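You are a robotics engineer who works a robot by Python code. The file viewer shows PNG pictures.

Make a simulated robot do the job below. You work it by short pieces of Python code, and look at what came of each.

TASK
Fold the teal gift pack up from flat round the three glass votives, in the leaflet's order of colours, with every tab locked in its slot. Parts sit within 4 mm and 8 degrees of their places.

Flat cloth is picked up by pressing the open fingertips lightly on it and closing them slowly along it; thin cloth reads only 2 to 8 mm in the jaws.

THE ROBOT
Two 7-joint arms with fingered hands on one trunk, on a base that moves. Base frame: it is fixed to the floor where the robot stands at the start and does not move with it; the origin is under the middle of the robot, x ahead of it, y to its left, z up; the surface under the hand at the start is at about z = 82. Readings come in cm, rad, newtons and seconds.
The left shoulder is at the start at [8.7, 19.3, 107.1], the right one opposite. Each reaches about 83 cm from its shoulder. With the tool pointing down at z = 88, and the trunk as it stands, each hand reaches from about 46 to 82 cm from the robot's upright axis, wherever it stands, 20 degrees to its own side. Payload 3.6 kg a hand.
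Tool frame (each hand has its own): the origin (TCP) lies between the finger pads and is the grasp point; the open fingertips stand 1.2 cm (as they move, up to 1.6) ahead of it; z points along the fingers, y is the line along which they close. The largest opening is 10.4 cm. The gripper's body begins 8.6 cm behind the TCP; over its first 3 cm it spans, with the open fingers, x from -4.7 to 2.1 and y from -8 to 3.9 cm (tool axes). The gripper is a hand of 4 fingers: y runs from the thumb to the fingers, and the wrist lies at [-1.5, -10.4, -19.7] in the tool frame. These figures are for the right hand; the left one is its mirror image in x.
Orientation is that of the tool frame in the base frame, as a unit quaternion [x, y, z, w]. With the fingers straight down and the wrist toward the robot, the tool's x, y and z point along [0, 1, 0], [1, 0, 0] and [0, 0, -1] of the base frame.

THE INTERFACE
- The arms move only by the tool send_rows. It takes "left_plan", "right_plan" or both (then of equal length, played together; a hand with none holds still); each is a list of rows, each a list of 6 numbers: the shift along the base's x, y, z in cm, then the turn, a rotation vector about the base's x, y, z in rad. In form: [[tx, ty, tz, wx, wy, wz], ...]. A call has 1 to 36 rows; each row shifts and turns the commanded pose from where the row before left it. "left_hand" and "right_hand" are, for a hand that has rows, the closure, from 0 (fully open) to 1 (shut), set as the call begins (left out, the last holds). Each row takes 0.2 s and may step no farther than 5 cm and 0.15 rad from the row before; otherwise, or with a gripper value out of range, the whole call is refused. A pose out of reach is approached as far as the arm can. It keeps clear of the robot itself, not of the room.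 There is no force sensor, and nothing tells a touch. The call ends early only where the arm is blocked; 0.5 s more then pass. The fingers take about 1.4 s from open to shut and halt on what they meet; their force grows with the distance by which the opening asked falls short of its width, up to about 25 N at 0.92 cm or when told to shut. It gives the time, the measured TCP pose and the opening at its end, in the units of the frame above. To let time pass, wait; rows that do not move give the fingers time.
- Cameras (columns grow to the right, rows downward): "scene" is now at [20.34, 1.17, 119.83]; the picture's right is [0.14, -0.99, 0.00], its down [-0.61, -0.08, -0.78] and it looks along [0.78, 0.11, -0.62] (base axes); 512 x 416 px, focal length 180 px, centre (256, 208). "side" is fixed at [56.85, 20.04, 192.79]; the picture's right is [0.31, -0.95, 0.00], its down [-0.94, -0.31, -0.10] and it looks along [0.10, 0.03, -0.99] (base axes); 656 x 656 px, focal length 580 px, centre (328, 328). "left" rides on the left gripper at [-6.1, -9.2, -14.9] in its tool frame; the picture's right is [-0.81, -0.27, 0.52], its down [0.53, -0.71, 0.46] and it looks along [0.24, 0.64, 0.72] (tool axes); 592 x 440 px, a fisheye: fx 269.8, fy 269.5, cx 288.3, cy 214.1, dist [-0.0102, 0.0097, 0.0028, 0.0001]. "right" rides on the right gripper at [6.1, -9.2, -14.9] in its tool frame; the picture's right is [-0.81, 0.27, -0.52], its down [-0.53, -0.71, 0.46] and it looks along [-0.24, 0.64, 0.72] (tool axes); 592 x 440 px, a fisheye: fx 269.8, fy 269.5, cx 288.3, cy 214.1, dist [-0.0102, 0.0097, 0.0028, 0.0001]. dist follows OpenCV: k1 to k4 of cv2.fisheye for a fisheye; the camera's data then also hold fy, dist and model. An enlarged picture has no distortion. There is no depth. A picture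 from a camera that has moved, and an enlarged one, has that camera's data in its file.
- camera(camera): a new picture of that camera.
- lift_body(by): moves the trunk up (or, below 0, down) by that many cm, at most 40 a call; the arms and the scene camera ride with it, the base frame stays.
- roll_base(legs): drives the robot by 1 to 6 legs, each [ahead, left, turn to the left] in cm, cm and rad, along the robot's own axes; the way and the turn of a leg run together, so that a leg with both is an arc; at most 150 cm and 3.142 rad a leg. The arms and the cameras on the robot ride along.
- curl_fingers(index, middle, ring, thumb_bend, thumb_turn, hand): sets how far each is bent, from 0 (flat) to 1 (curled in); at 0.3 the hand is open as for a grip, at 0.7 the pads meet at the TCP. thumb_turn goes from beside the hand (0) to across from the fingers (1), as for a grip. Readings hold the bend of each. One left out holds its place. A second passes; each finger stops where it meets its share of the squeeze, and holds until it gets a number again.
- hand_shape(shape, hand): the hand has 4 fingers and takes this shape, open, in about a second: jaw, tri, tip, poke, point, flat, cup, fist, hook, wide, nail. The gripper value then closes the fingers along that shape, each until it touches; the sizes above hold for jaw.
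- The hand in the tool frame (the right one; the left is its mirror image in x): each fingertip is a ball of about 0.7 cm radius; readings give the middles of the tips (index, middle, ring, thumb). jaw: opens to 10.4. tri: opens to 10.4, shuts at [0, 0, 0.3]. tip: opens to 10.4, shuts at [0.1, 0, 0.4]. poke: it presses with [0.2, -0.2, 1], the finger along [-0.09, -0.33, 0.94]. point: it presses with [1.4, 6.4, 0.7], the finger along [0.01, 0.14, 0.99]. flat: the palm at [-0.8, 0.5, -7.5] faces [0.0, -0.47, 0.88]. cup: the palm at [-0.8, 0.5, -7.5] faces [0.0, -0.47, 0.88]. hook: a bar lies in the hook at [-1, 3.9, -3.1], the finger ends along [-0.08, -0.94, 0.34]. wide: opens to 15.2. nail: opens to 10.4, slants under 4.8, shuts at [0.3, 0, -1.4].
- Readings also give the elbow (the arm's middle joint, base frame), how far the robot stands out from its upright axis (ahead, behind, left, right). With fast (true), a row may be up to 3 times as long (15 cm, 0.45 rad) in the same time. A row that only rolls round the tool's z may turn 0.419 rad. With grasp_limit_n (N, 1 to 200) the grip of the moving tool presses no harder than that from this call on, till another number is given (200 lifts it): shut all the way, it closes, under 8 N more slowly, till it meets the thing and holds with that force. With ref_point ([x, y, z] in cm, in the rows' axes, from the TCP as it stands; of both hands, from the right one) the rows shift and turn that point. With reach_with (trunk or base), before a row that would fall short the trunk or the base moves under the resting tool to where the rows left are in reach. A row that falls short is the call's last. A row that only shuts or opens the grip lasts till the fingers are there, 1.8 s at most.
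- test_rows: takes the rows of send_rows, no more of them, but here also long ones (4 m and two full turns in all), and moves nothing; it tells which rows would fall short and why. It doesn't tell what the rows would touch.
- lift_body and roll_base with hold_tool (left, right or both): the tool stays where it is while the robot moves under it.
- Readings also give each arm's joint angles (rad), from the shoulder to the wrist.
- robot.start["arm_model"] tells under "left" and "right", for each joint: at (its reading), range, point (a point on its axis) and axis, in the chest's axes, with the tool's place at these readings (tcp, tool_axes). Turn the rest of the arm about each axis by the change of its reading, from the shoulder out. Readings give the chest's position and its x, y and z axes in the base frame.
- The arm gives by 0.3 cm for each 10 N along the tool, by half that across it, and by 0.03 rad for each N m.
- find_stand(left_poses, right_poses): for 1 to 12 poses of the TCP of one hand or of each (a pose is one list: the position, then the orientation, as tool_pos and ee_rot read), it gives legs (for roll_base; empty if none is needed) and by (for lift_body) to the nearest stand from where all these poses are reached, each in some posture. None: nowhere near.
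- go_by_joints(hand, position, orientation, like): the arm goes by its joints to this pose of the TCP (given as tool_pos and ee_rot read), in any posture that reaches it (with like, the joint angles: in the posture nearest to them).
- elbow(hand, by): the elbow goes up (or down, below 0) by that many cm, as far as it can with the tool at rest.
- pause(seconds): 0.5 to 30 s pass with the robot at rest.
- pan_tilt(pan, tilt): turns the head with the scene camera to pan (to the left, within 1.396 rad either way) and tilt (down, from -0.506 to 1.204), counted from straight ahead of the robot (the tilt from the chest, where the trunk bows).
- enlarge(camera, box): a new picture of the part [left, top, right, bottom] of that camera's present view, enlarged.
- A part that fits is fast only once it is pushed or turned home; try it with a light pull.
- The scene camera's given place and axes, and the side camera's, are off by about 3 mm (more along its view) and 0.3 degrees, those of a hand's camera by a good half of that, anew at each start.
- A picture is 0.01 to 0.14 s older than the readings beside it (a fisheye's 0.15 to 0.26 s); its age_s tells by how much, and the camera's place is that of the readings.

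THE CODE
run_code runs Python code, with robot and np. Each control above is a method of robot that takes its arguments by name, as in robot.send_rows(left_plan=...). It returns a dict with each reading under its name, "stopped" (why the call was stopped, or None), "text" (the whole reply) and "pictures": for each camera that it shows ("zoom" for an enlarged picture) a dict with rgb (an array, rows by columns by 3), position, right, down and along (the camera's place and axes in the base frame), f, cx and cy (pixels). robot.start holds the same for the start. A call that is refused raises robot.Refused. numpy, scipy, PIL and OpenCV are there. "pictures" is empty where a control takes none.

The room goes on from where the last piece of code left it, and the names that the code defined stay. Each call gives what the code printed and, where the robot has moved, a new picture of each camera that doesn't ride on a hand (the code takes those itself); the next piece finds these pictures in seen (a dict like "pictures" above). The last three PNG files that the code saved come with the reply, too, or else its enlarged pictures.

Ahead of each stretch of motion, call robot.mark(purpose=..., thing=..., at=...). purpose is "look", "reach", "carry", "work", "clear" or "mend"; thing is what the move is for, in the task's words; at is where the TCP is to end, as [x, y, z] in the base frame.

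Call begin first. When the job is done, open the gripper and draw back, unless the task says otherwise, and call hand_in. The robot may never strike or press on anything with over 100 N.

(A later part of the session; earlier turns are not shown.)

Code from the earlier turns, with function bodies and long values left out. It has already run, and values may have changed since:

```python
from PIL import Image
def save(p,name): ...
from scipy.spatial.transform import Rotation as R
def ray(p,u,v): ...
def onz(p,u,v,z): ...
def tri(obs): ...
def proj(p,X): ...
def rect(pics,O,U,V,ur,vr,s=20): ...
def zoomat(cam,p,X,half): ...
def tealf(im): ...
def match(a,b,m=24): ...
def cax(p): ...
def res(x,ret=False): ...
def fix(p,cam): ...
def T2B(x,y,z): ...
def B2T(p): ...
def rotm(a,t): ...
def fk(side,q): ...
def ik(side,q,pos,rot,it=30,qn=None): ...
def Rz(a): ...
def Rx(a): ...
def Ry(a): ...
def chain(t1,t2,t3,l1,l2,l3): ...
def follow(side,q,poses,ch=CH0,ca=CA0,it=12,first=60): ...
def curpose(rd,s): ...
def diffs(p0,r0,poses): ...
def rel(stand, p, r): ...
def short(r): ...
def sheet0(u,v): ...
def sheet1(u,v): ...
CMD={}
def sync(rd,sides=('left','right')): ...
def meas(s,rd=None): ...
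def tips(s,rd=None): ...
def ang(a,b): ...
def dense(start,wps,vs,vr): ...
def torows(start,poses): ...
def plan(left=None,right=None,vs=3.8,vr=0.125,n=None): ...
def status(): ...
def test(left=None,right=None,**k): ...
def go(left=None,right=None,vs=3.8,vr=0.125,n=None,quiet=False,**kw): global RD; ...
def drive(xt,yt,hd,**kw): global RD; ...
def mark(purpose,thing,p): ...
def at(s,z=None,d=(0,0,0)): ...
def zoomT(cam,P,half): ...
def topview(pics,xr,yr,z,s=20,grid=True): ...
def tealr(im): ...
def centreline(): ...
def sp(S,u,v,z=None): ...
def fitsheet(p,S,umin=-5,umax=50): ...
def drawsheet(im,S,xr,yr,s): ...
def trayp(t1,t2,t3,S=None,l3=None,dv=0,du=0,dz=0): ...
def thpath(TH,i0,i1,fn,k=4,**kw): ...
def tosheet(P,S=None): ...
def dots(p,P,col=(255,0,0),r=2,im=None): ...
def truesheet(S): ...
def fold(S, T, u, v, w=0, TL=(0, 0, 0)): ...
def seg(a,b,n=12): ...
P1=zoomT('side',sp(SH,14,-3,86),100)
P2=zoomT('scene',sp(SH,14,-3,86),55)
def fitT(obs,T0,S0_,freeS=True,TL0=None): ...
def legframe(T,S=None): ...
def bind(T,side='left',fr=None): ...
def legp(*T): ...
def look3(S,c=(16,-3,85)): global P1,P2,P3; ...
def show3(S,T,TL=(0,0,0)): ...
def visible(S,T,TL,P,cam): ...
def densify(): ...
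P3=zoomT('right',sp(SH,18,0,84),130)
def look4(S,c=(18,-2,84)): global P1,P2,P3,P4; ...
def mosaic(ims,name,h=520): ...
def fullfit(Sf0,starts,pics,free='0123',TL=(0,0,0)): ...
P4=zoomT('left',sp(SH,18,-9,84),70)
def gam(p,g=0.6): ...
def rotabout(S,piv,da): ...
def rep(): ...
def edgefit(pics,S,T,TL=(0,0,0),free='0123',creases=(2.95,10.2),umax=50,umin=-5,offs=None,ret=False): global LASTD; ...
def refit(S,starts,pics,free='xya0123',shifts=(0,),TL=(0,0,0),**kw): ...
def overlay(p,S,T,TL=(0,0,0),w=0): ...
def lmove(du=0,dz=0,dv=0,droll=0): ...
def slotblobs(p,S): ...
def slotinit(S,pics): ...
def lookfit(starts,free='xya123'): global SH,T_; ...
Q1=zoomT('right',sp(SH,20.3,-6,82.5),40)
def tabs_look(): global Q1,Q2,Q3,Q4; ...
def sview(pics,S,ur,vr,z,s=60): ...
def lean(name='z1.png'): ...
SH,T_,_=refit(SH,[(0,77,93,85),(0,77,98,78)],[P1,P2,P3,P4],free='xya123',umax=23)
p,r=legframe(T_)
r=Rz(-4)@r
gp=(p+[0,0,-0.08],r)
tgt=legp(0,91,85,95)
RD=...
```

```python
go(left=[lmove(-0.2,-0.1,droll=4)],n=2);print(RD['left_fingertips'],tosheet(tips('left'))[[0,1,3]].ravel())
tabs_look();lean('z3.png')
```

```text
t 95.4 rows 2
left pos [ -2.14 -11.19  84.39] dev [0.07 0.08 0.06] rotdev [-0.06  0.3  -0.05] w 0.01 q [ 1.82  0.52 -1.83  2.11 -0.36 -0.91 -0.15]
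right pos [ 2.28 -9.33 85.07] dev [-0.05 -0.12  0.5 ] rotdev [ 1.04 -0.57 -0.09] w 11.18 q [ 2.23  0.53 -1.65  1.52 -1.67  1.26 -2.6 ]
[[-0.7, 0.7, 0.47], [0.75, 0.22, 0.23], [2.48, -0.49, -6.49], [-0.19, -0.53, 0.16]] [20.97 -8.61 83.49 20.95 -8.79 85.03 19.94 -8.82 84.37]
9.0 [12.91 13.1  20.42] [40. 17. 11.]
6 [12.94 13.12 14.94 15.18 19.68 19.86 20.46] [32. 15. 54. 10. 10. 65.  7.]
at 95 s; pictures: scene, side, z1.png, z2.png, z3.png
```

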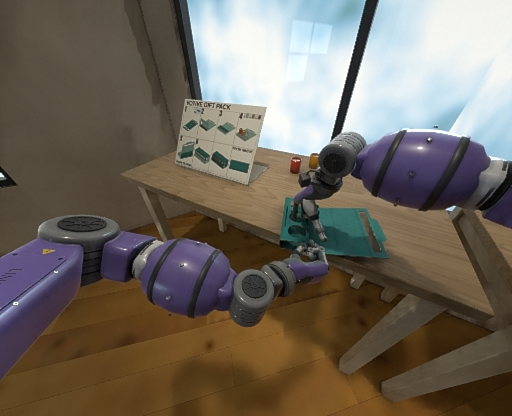

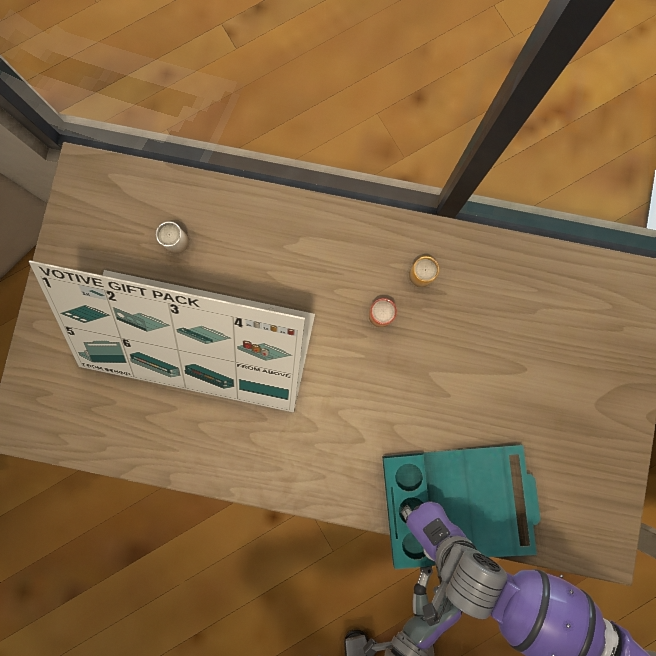

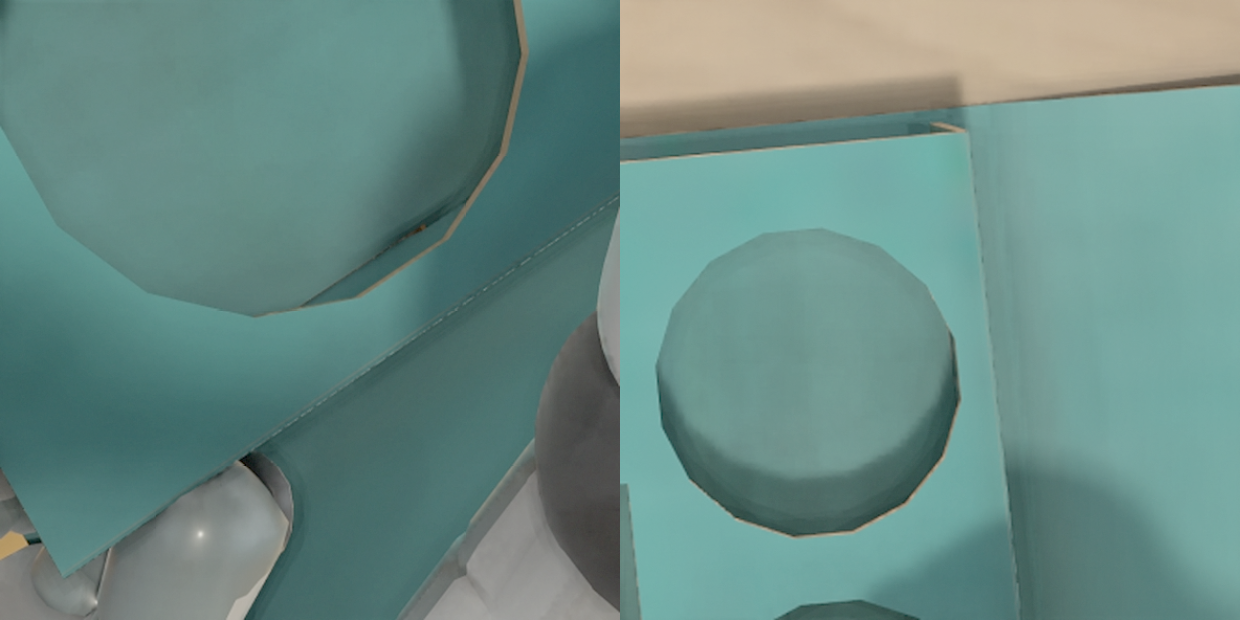

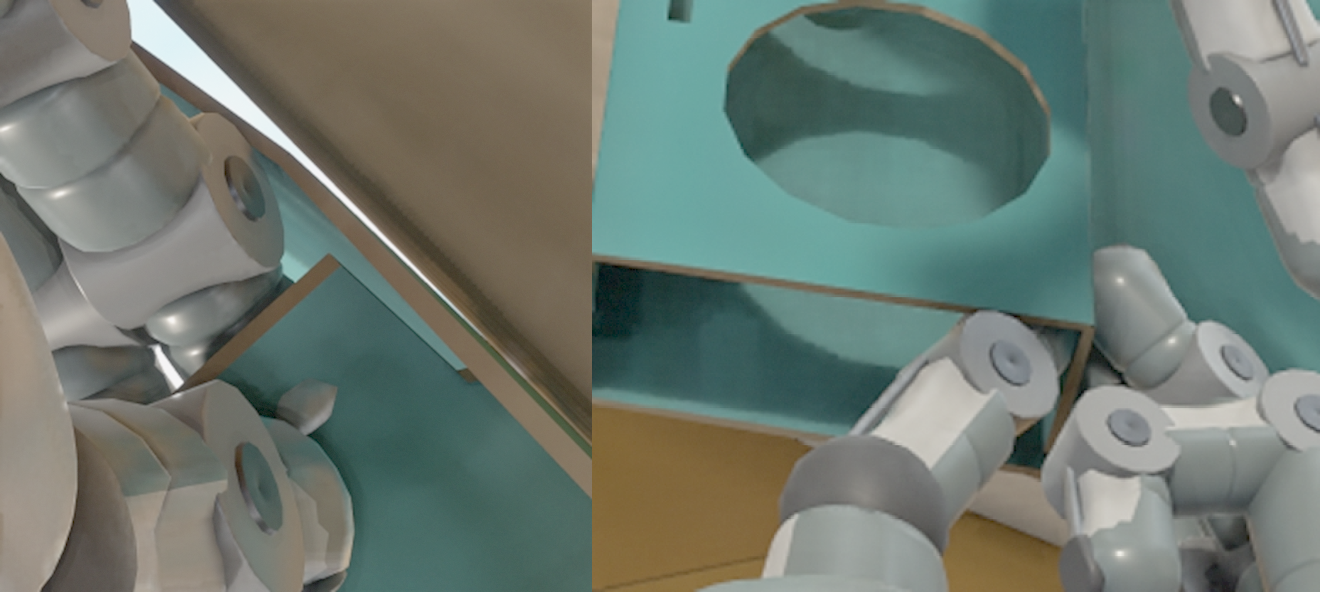

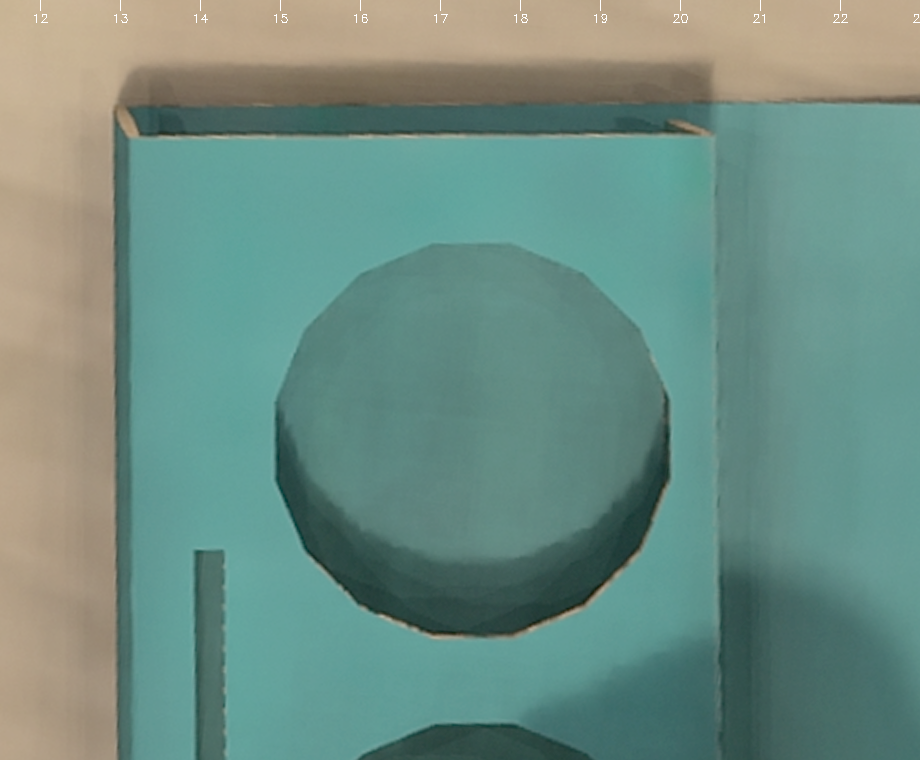

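```python
go(left=[lmove(0.06,-0.55)],n=3);print(RD['left_fingertips'],tosheet(tips('left'))[[0,1,3]].ravel())
tabs_look();lean('z3.png')
```

```text
t 96.2 rows 3
left pos [ -2.02 -11.3   84.33] dev [0.17 0.03 0.55] rotdev [-0.01 -0.55  0.14] w 0.01 q [ 1.82  0.51 -1.84  2.11 -0.4  -0.91 -0.13]
right pos [ 2.23 -9.32 85.08] dev [-0.1  -0.12  0.51] rotdev [ 0.99 -0.67 -0.07] w 11.19 q [ 2.23  0.53 -1.65  1.52 -1.67  1.26 -2.6 ]
[[-0.83, 0.6, 0.38], [0.69, 0.3, 0.33], [2.48, -0.49, -6.49], [-0.2, -0.68, 0.33]] [20.97 -8.59 83.35 21.15 -8.62 84.89 19.94 -8.56 84.34]
9.0 [12.9  13.   20.31] [34. 22.  6.]
6 [12.92 14.82 15.02 19.59 19.75 20.35] [30. 61. 18. 13. 58.  7.]
at 96 s; pictures: scene, side, z1.png, z2.png, z3.png
```

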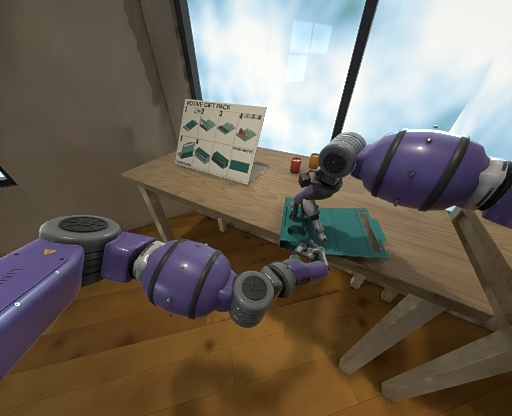

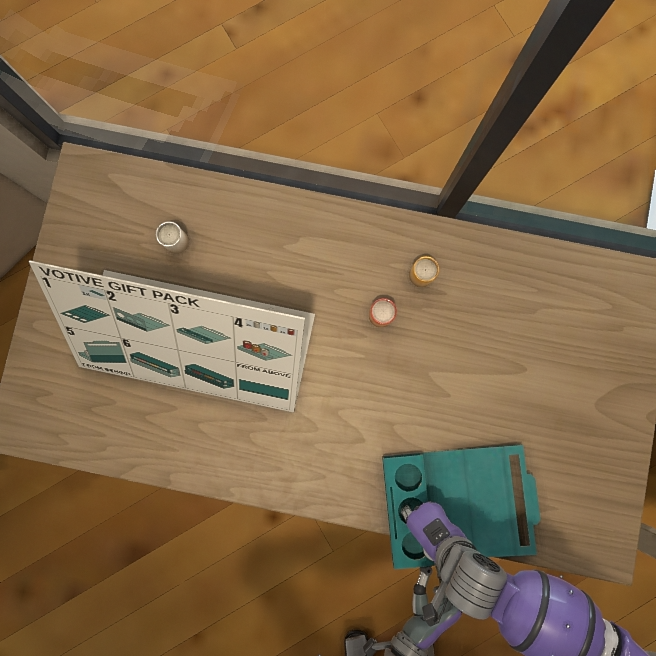

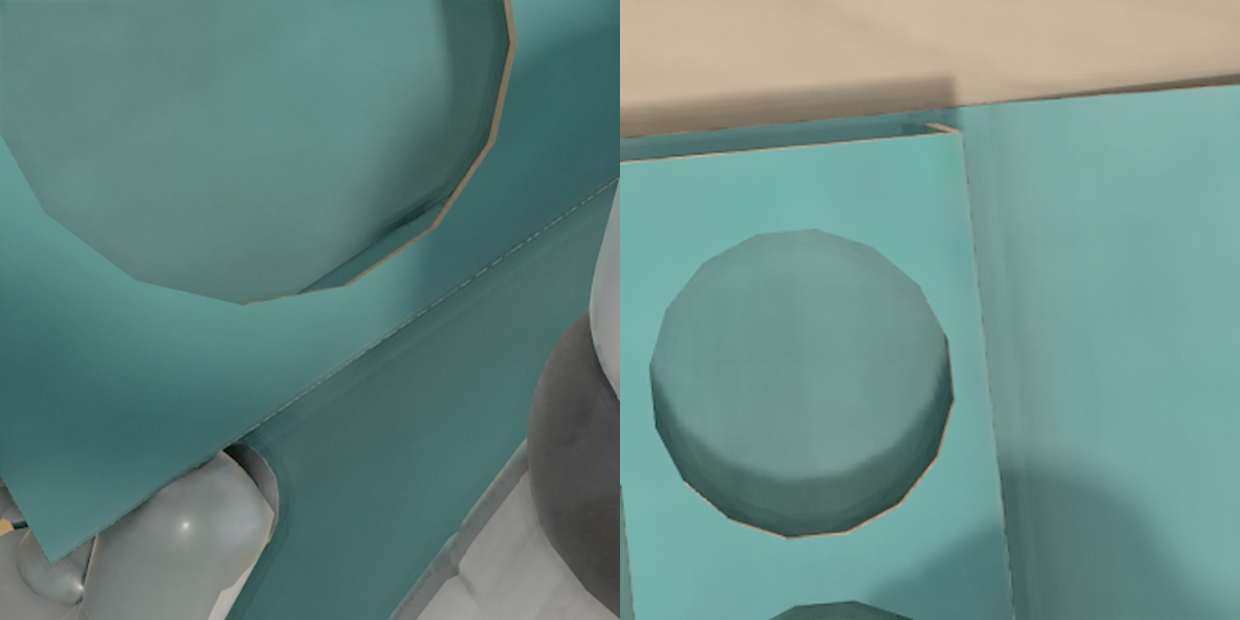

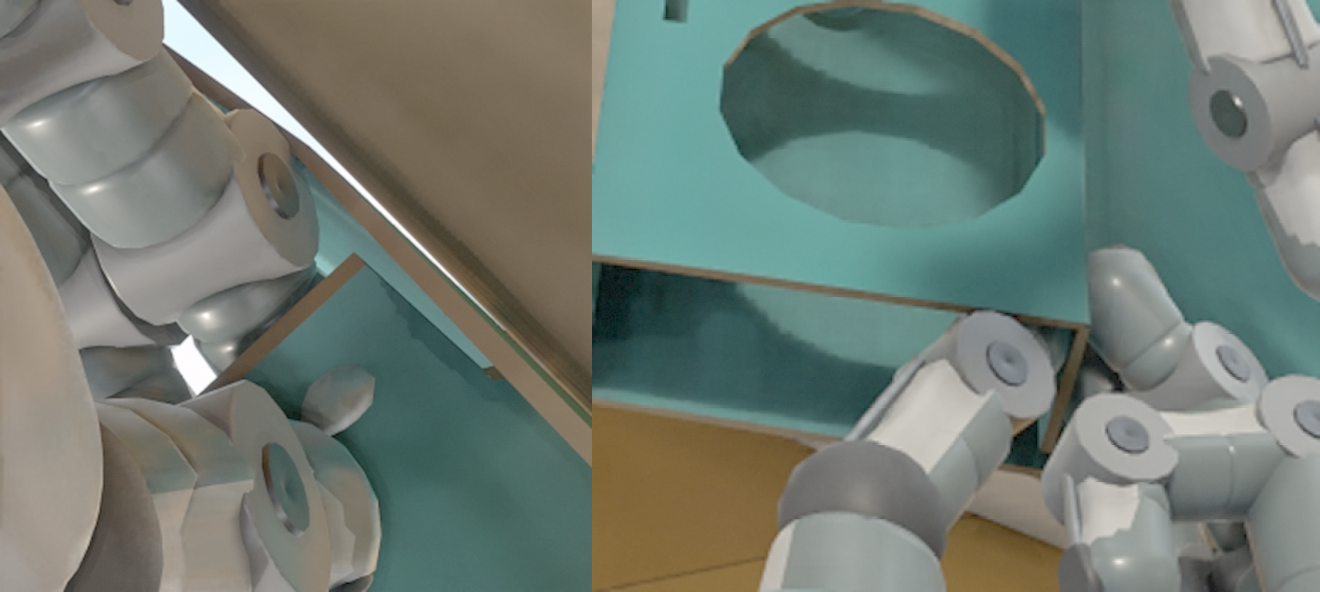

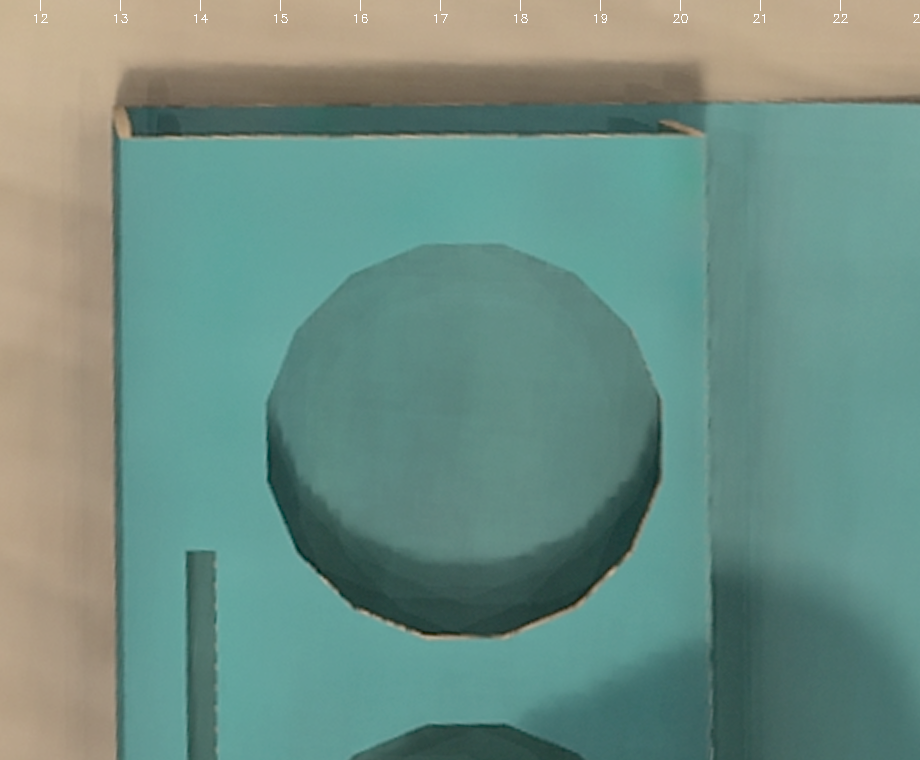

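```python
go(left=[lmove(0.05,0.45),lmove(0.25,0.42,droll=-1)],n=3);print(RD['left_fingertips'],tosheet(tips('left'))[[0,1,3]].ravel())
tabs_look();lean('z3.png')
```

```text
t 97.3 rows 3
left pos [ -2.02 -11.25  84.43] dev [0.1  0.32 0.23] rotdev [-0.2  -0.17  0.19] w 0.01 q [ 1.81  0.51 -1.83  2.1  -0.4  -0.91 -0.12]
right pos [ 2.25 -9.3  85.07] dev [-0.08 -0.1   0.5 ] rotdev [ 0.99 -0.67 -0.07] w 11.15 q [ 2.23  0.53 -1.65  1.52 -1.67  1.26 -2.6 ]
[[-0.93, 0.62, 0.4], [1.12, 0.04, 0.31], [2.48, -0.49, -6.49], [-0.14, -0.72, 0.26]] [20.93 -8.57 83.35 20.96 -8.6  85.48 19.87 -8.61 84.5 ]
9.0 [12.85 20.26] [31.  9.]
6 [12.9  14.8  15.   19.56 19.71 20.31] [33. 56. 10. 16. 51. 10.]
at 97 s; pictures: scene, side, z1.png, z2.png, z3.png
```

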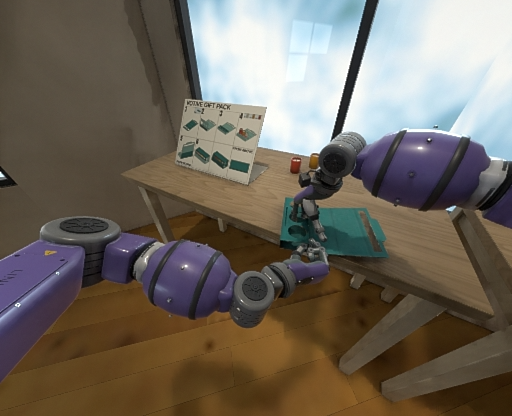

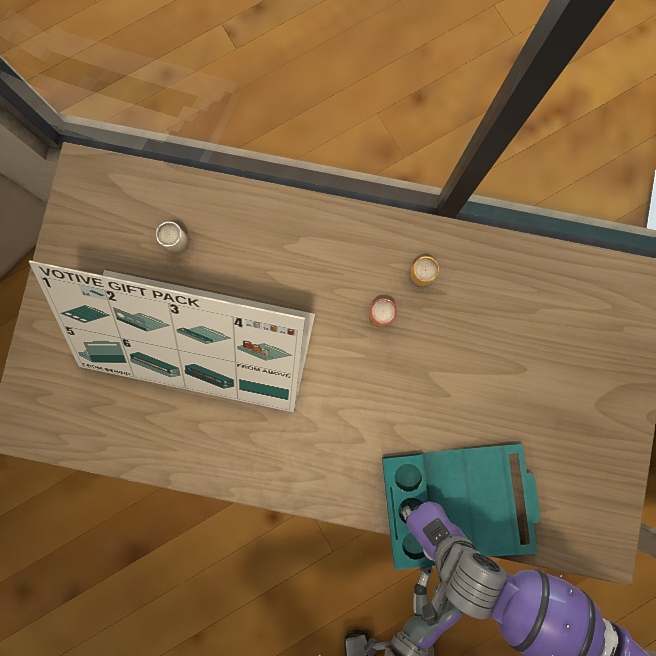

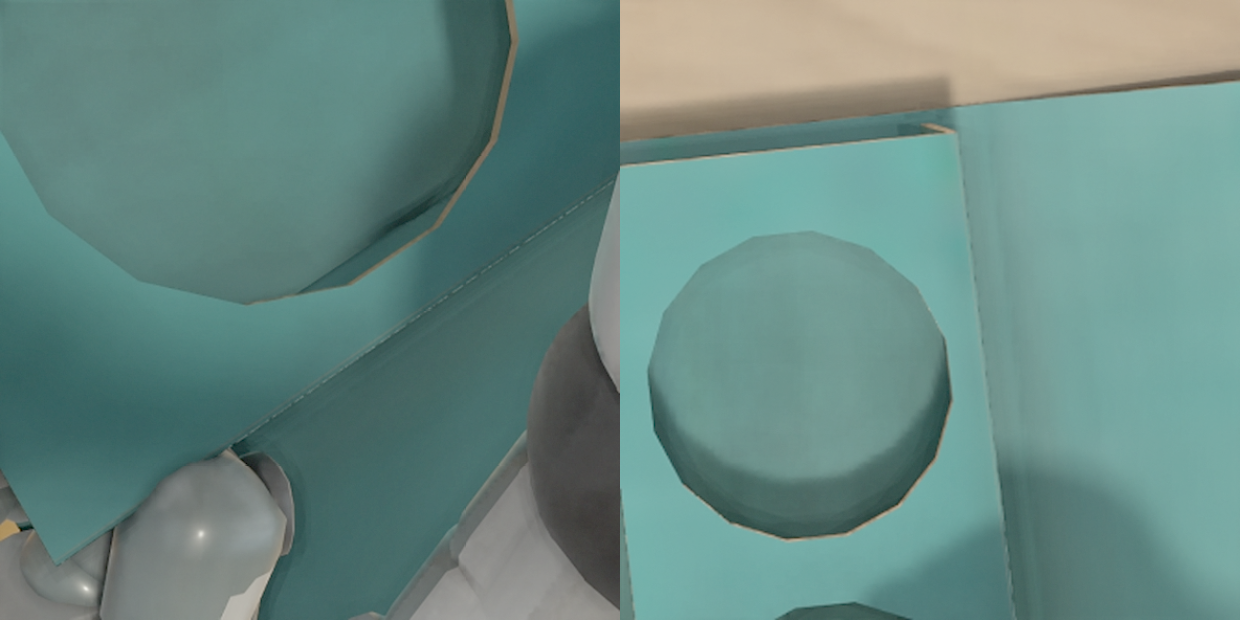

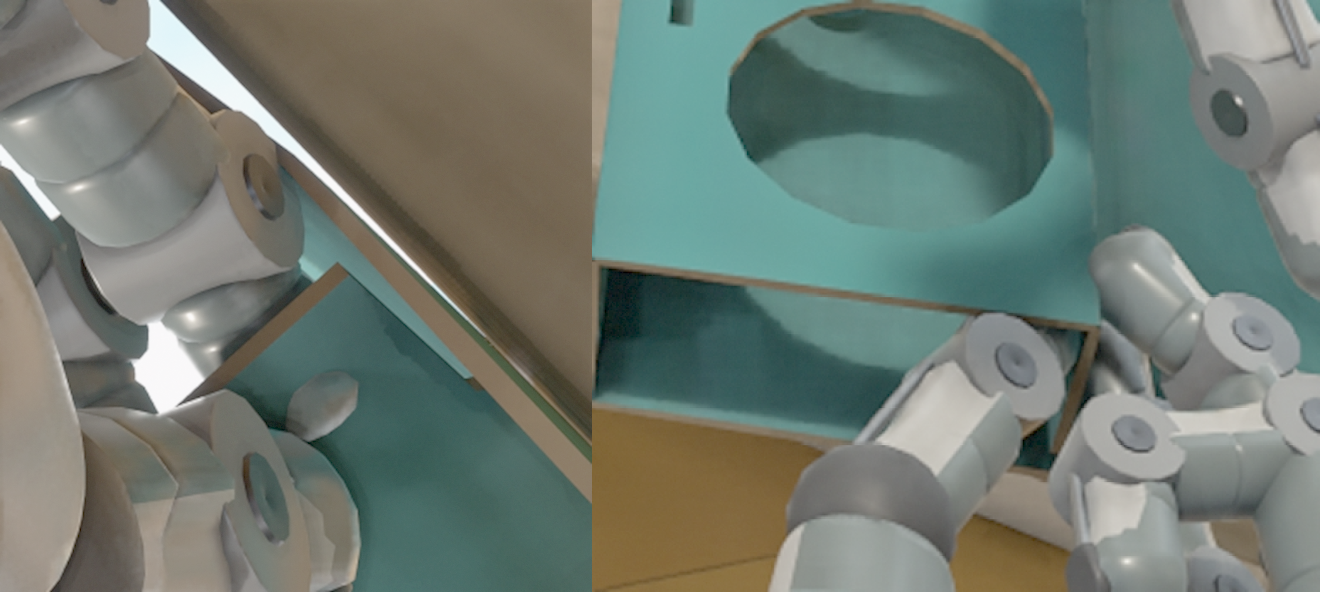

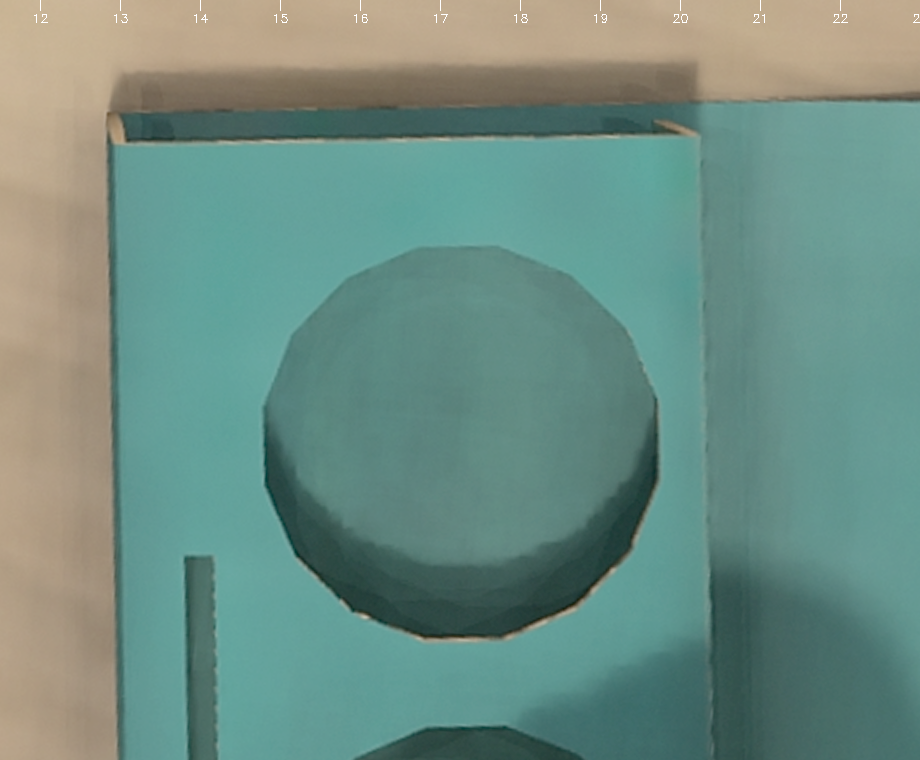

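```python
Q3=zoomT('left',sp(SH,21.2,-9.7,82.6),22);Q5=zoomT('right',sp(SH,22,-10,83),50);Q6=zoomT('scene',sp(SH,21,-10,83),14)
print(tosheet(B2T(Q3['position'])),Q3['f'])
Image.fromarray(gam(Q3,0.5)).save('z1.png');mosaic([gam(Q5,0.5),gam(Q6,0.5)],'z2.png',592)
Image.fromarray(gam(zoomT('left',sp(SH,22,-11,83),100),0.55)).save('z3.png')
print(RD['left_bend'],RD['text'])
```

```text
[[  9.4  -23.    81.51]] 2208.4
[0.7, 0.72, 1.0, 0.7, 1.0] t: 97.3
left_tool_pos: [33.14, -7.36, 84.43]
left_ee_rot: [0.717, 0.018, 0.662, -0.217]
left_gripper_width: 0.01
left_shape: tri
left_bend: [0.7, 0.72, 1.0, 0.7, 1.0]
left_fingertips: [[-0.93, 0.62, 0.4], [1.12, 0.04, 0.31], [2.48, -0.49, -6.49], [-0.14, -0.72, 0.26]]
left_joint angles: [1.812, 0.513, -1.831, 2.105, -0.401, -0.906, -0.122]
left_elbow: [-0.9, 20.27, 96.31]
right_tool_pos: [37.15, -4.92, 85.07]
right_ee_rot: [0.306, 0.936, -0.163, -0.055]
right_gripper_width: 11.15
right_shape: fingers
right_bend: [0.34, 1.0, 1.0, 0.11, 0.97]
right_fingertips: [[0.49, 5.39, 0.43], [-1.0, -0.73, -5.79], [-2.5, -0.94, -6.28], [-0.13, -7.21, -0.41]]
right_joint angles: [2.225, 0.534, -1.651, 1.518, -1.669, 1.264, -2.599]
right_elbow: [30.28, -36.58, 107.98]
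left joints allow a turn about the tool's z of: [1.92, -3.665]
trunk travel left (down, up): [-30.0, 23.6]
robot x, y, heading: [-17.46, -24.61, 0.478]
stands out: [65.0, 28.5, 38.7, 39.4]
chest position: [-11.29, -21.2, 108.21]
chest axes: [[0.7363, 0.376, -0.5626], [-0.4549, 0.8905, -0.0002], [0.5009, 0.2561, 0.8267]]
head pan, tilt: [0.136, 0.668]
at 97 s; pictures: z1.png, z2.png, z3.png
```

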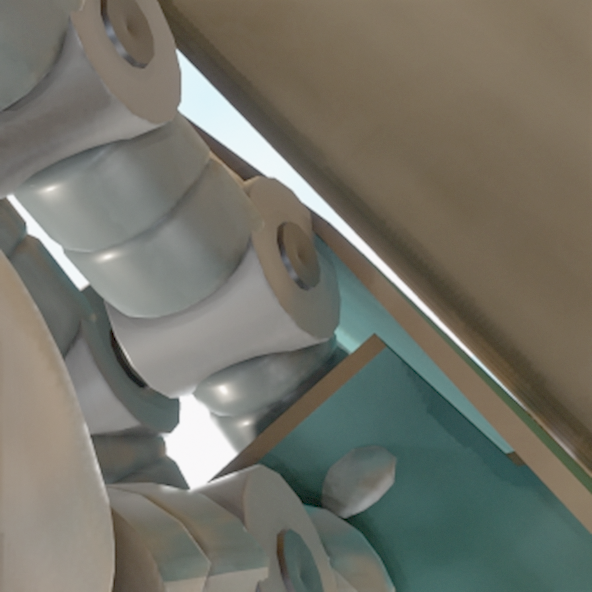

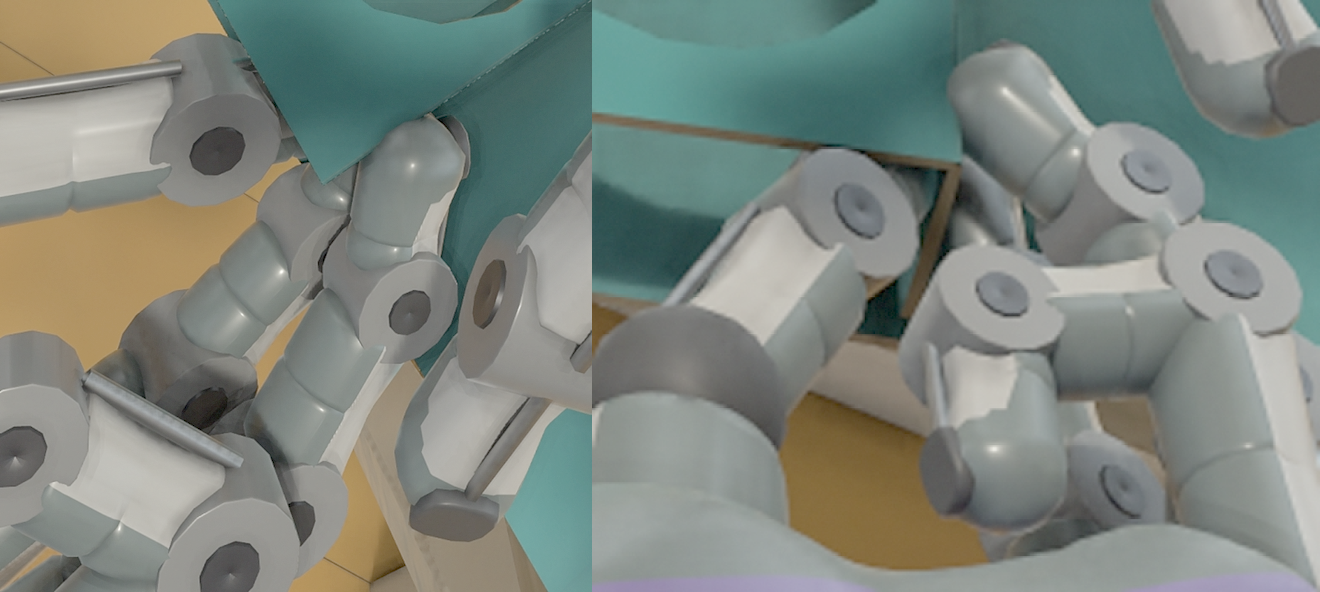

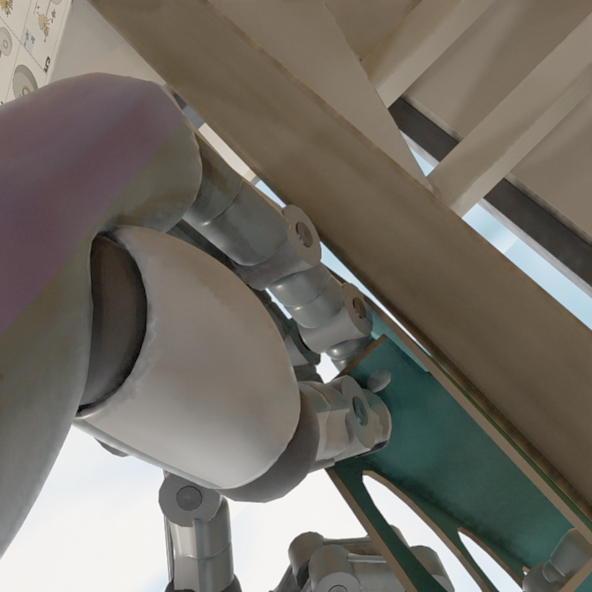

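```python
go(left=[lmove(0.0,0.35)],n=2);print(RD['left_fingertips'],tosheet(tips('left'))[[0,1,3]].ravel())
def tabs_look():
    global Q1,Q3
    Q1=zoomT('right',sp(SH,20.3,-6,82.5),32);Q3=zoomT('left',sp(SH,20.6,-9.7,82.6),24)
    mosaic([gam(Q1,0.5),gam(Q3,0.5)],'z1.png',592)
tabs_look();lean('z3.png')
```

```text
t 97.8 rows 2
left pos [ -2.02 -11.3   84.48] dev [ 0.1   0.27 -0.07] rotdev [-0.2  -0.17  0.19] w 0.01 q [ 1.81  0.51 -1.83  2.11 -0.39 -0.91 -0.12]
right pos [ 2.27 -9.32 85.07] dev [-0.06 -0.11  0.5 ] rotdev [ 0.99 -0.67 -0.07] w 11.1 q [ 2.23  0.53 -1.65  1.52 -1.67  1.26 -2.6 ]
[[-0.93, 0.62, 0.4], [0.97, 0.23, 0.3], [2.48, -0.49, -6.49], [-0.21, -0.62, 0.31]] [20.98 -8.58 83.4  21.15 -8.63 85.33 19.99 -8.58 84.45]
9.0 [12.84 20.25] [32.  9.]
6 [12.91 14.8  15.   19.56 19.73 20.32] [33. 56. 10. 14. 51. 13.]
at 98 s; pictures: scene, side, z1.png, z3.png
```

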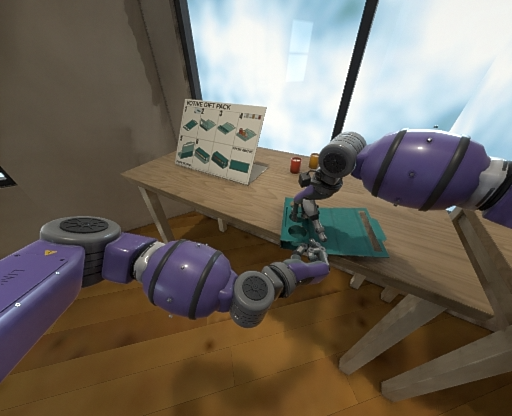

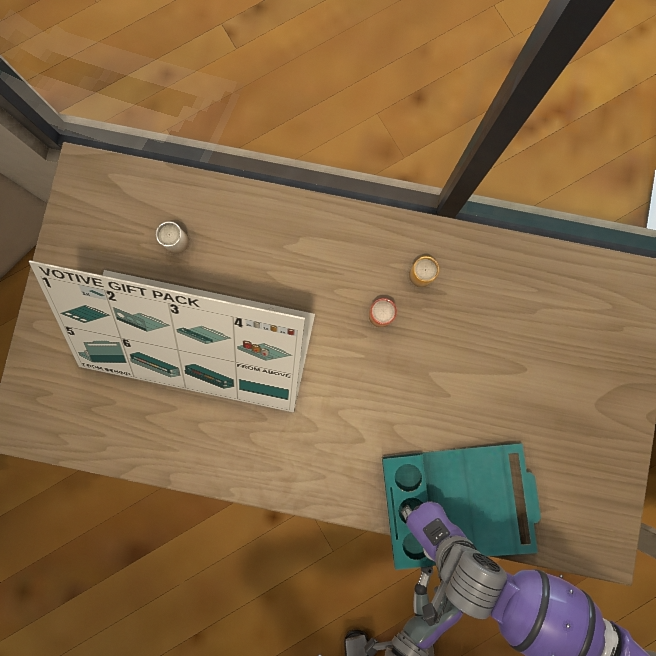

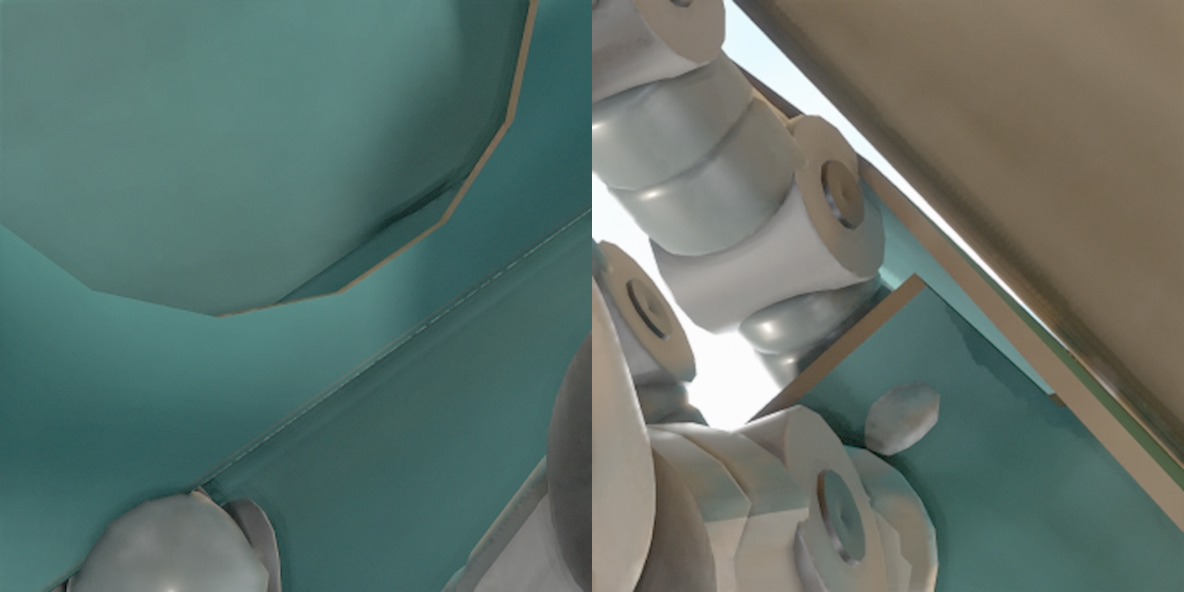

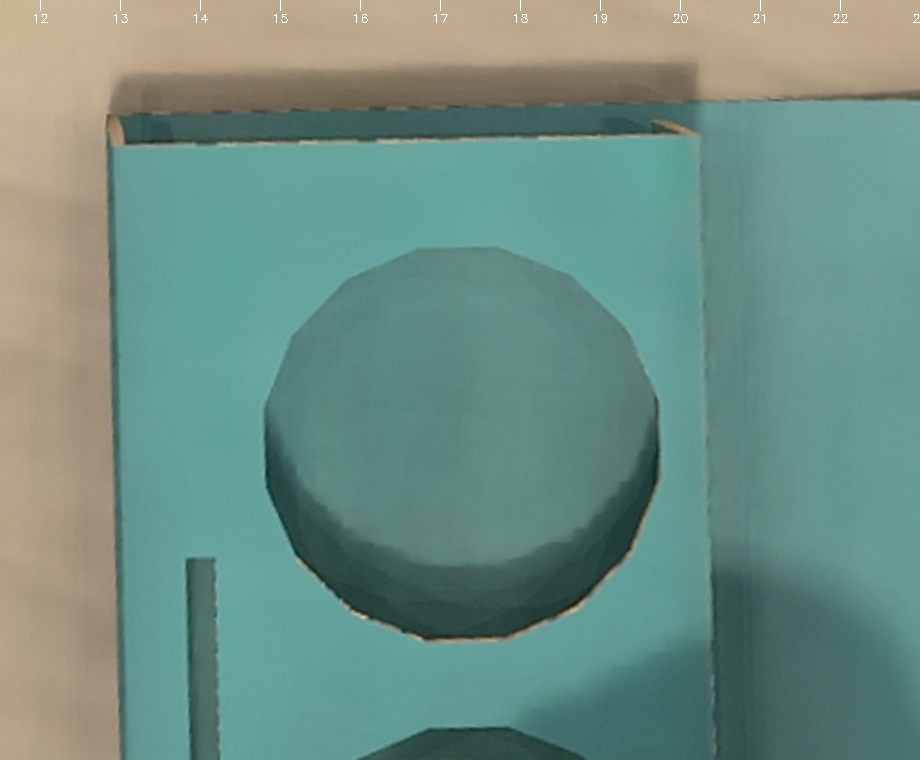

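```python
mark('mend','tabs into their slots',lmove(-0.1,0.55)[0])
go(left=[lmove(-0.15,0.55)],n=2);print(RD['left_fingertips'],tosheet(tips('left'))[[0,1,3]].ravel())
tabs_look();lean('z3.png')
```

```text
t 98.6 rows 2
left pos [ -2.08 -11.39  85.07] dev [ 0.08  0.03 -0.03] rotdev [-0.35 -0.47 -0.01] w 0.01 q [ 1.82  0.52 -1.83  2.12 -0.39 -0.91 -0.13]
right pos [ 2.28 -9.32 85.08] dev [-0.05 -0.11  0.51] rotdev [ 0.99 -0.67 -0.07] w 11.09 q [ 2.23  0.53 -1.65  1.52 -1.67  1.26 -2.6 ]
[[-0.9, 0.69, 0.41], [0.9, 0.14, 0.37], [2.48, -0.49, -6.49], [-0.21, -0.62, 0.31]] [21.13 -8.66 84.   21.12 -8.65 85.88 20.07 -8.66 85.04]
9.0 [12.85 12.96 20.34] [30. 19.  8.]
6 [12.91 13.04 14.84 15.02 19.58 19.81 20.41] [31. 17. 63. 18.  6. 41.  7.]
at 99 s; pictures: scene, side, z1.png, z3.png
```

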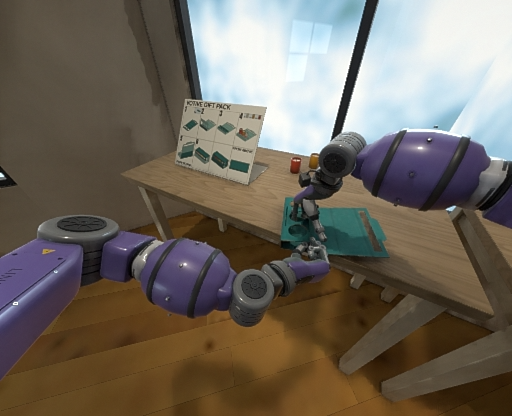

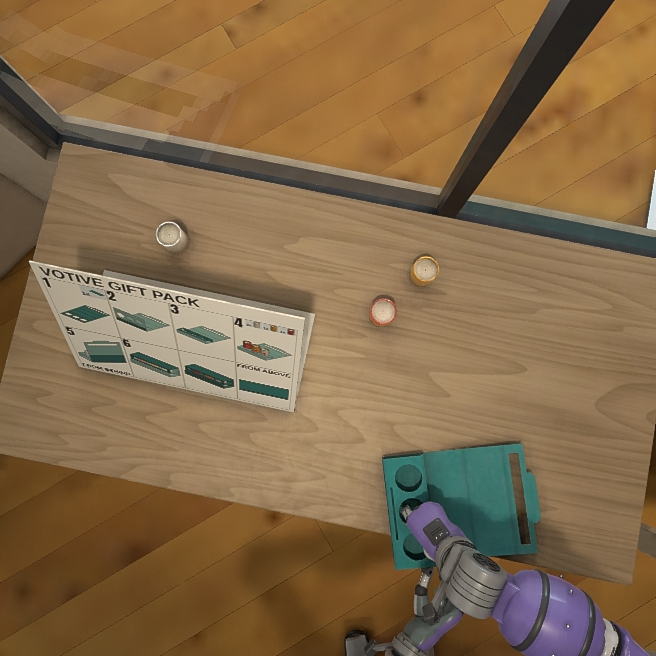

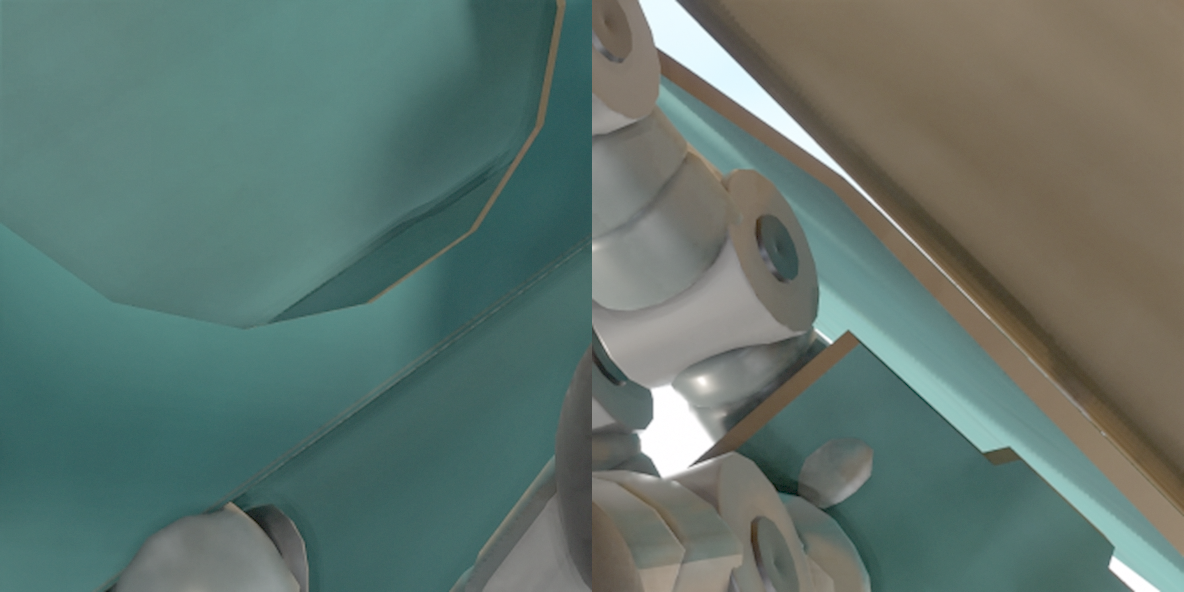

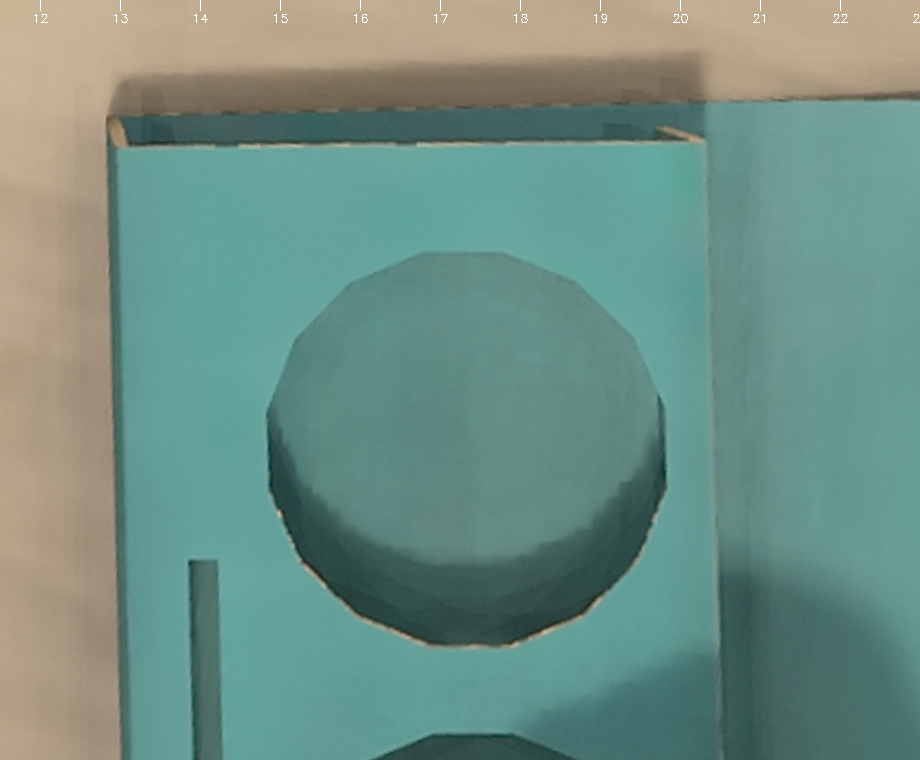

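```python
go(left=[lmove(0.3,-0.35)],n=2);print(RD['left_fingertips'],tosheet(tips('left'))[[0,1,3]].ravel())
tabs_look();lean('z3.png')
```

```text
t 99.4 rows 2
left pos [ -1.97 -11.75  84.83] dev [ 0.1  -0.04  0.08] rotdev [-0.27 -0.48  0.07] w 0.01 q [ 1.81  0.51 -1.82  2.11 -0.39 -0.91 -0.13]
right pos [ 2.27 -9.33 85.08] dev [-0.06 -0.12  0.51] rotdev [ 0.99 -0.67 -0.07] w 11.09 q [ 2.23  0.53 -1.65  1.52 -1.67  1.26 -2.6 ]
[[-0.88, 0.63, 0.43], [0.83, 0.18, 0.34], [2.48, -0.49, -6.49], [-0.21, -0.62, 0.31]] [21.45 -8.63 83.8  21.5  -8.68 85.57 20.44 -8.66 84.8 ]
9.0 [12.85 13.19 20.55] [33. 12.  9.]
6 [12.92 13.26 15.06 15.24 19.77 19.91 20.02 20.64] [33. 12. 74. 18. 12. 21. 38. 10.]
at 99 s; pictures: scene, side, z1.png, z3.png
```

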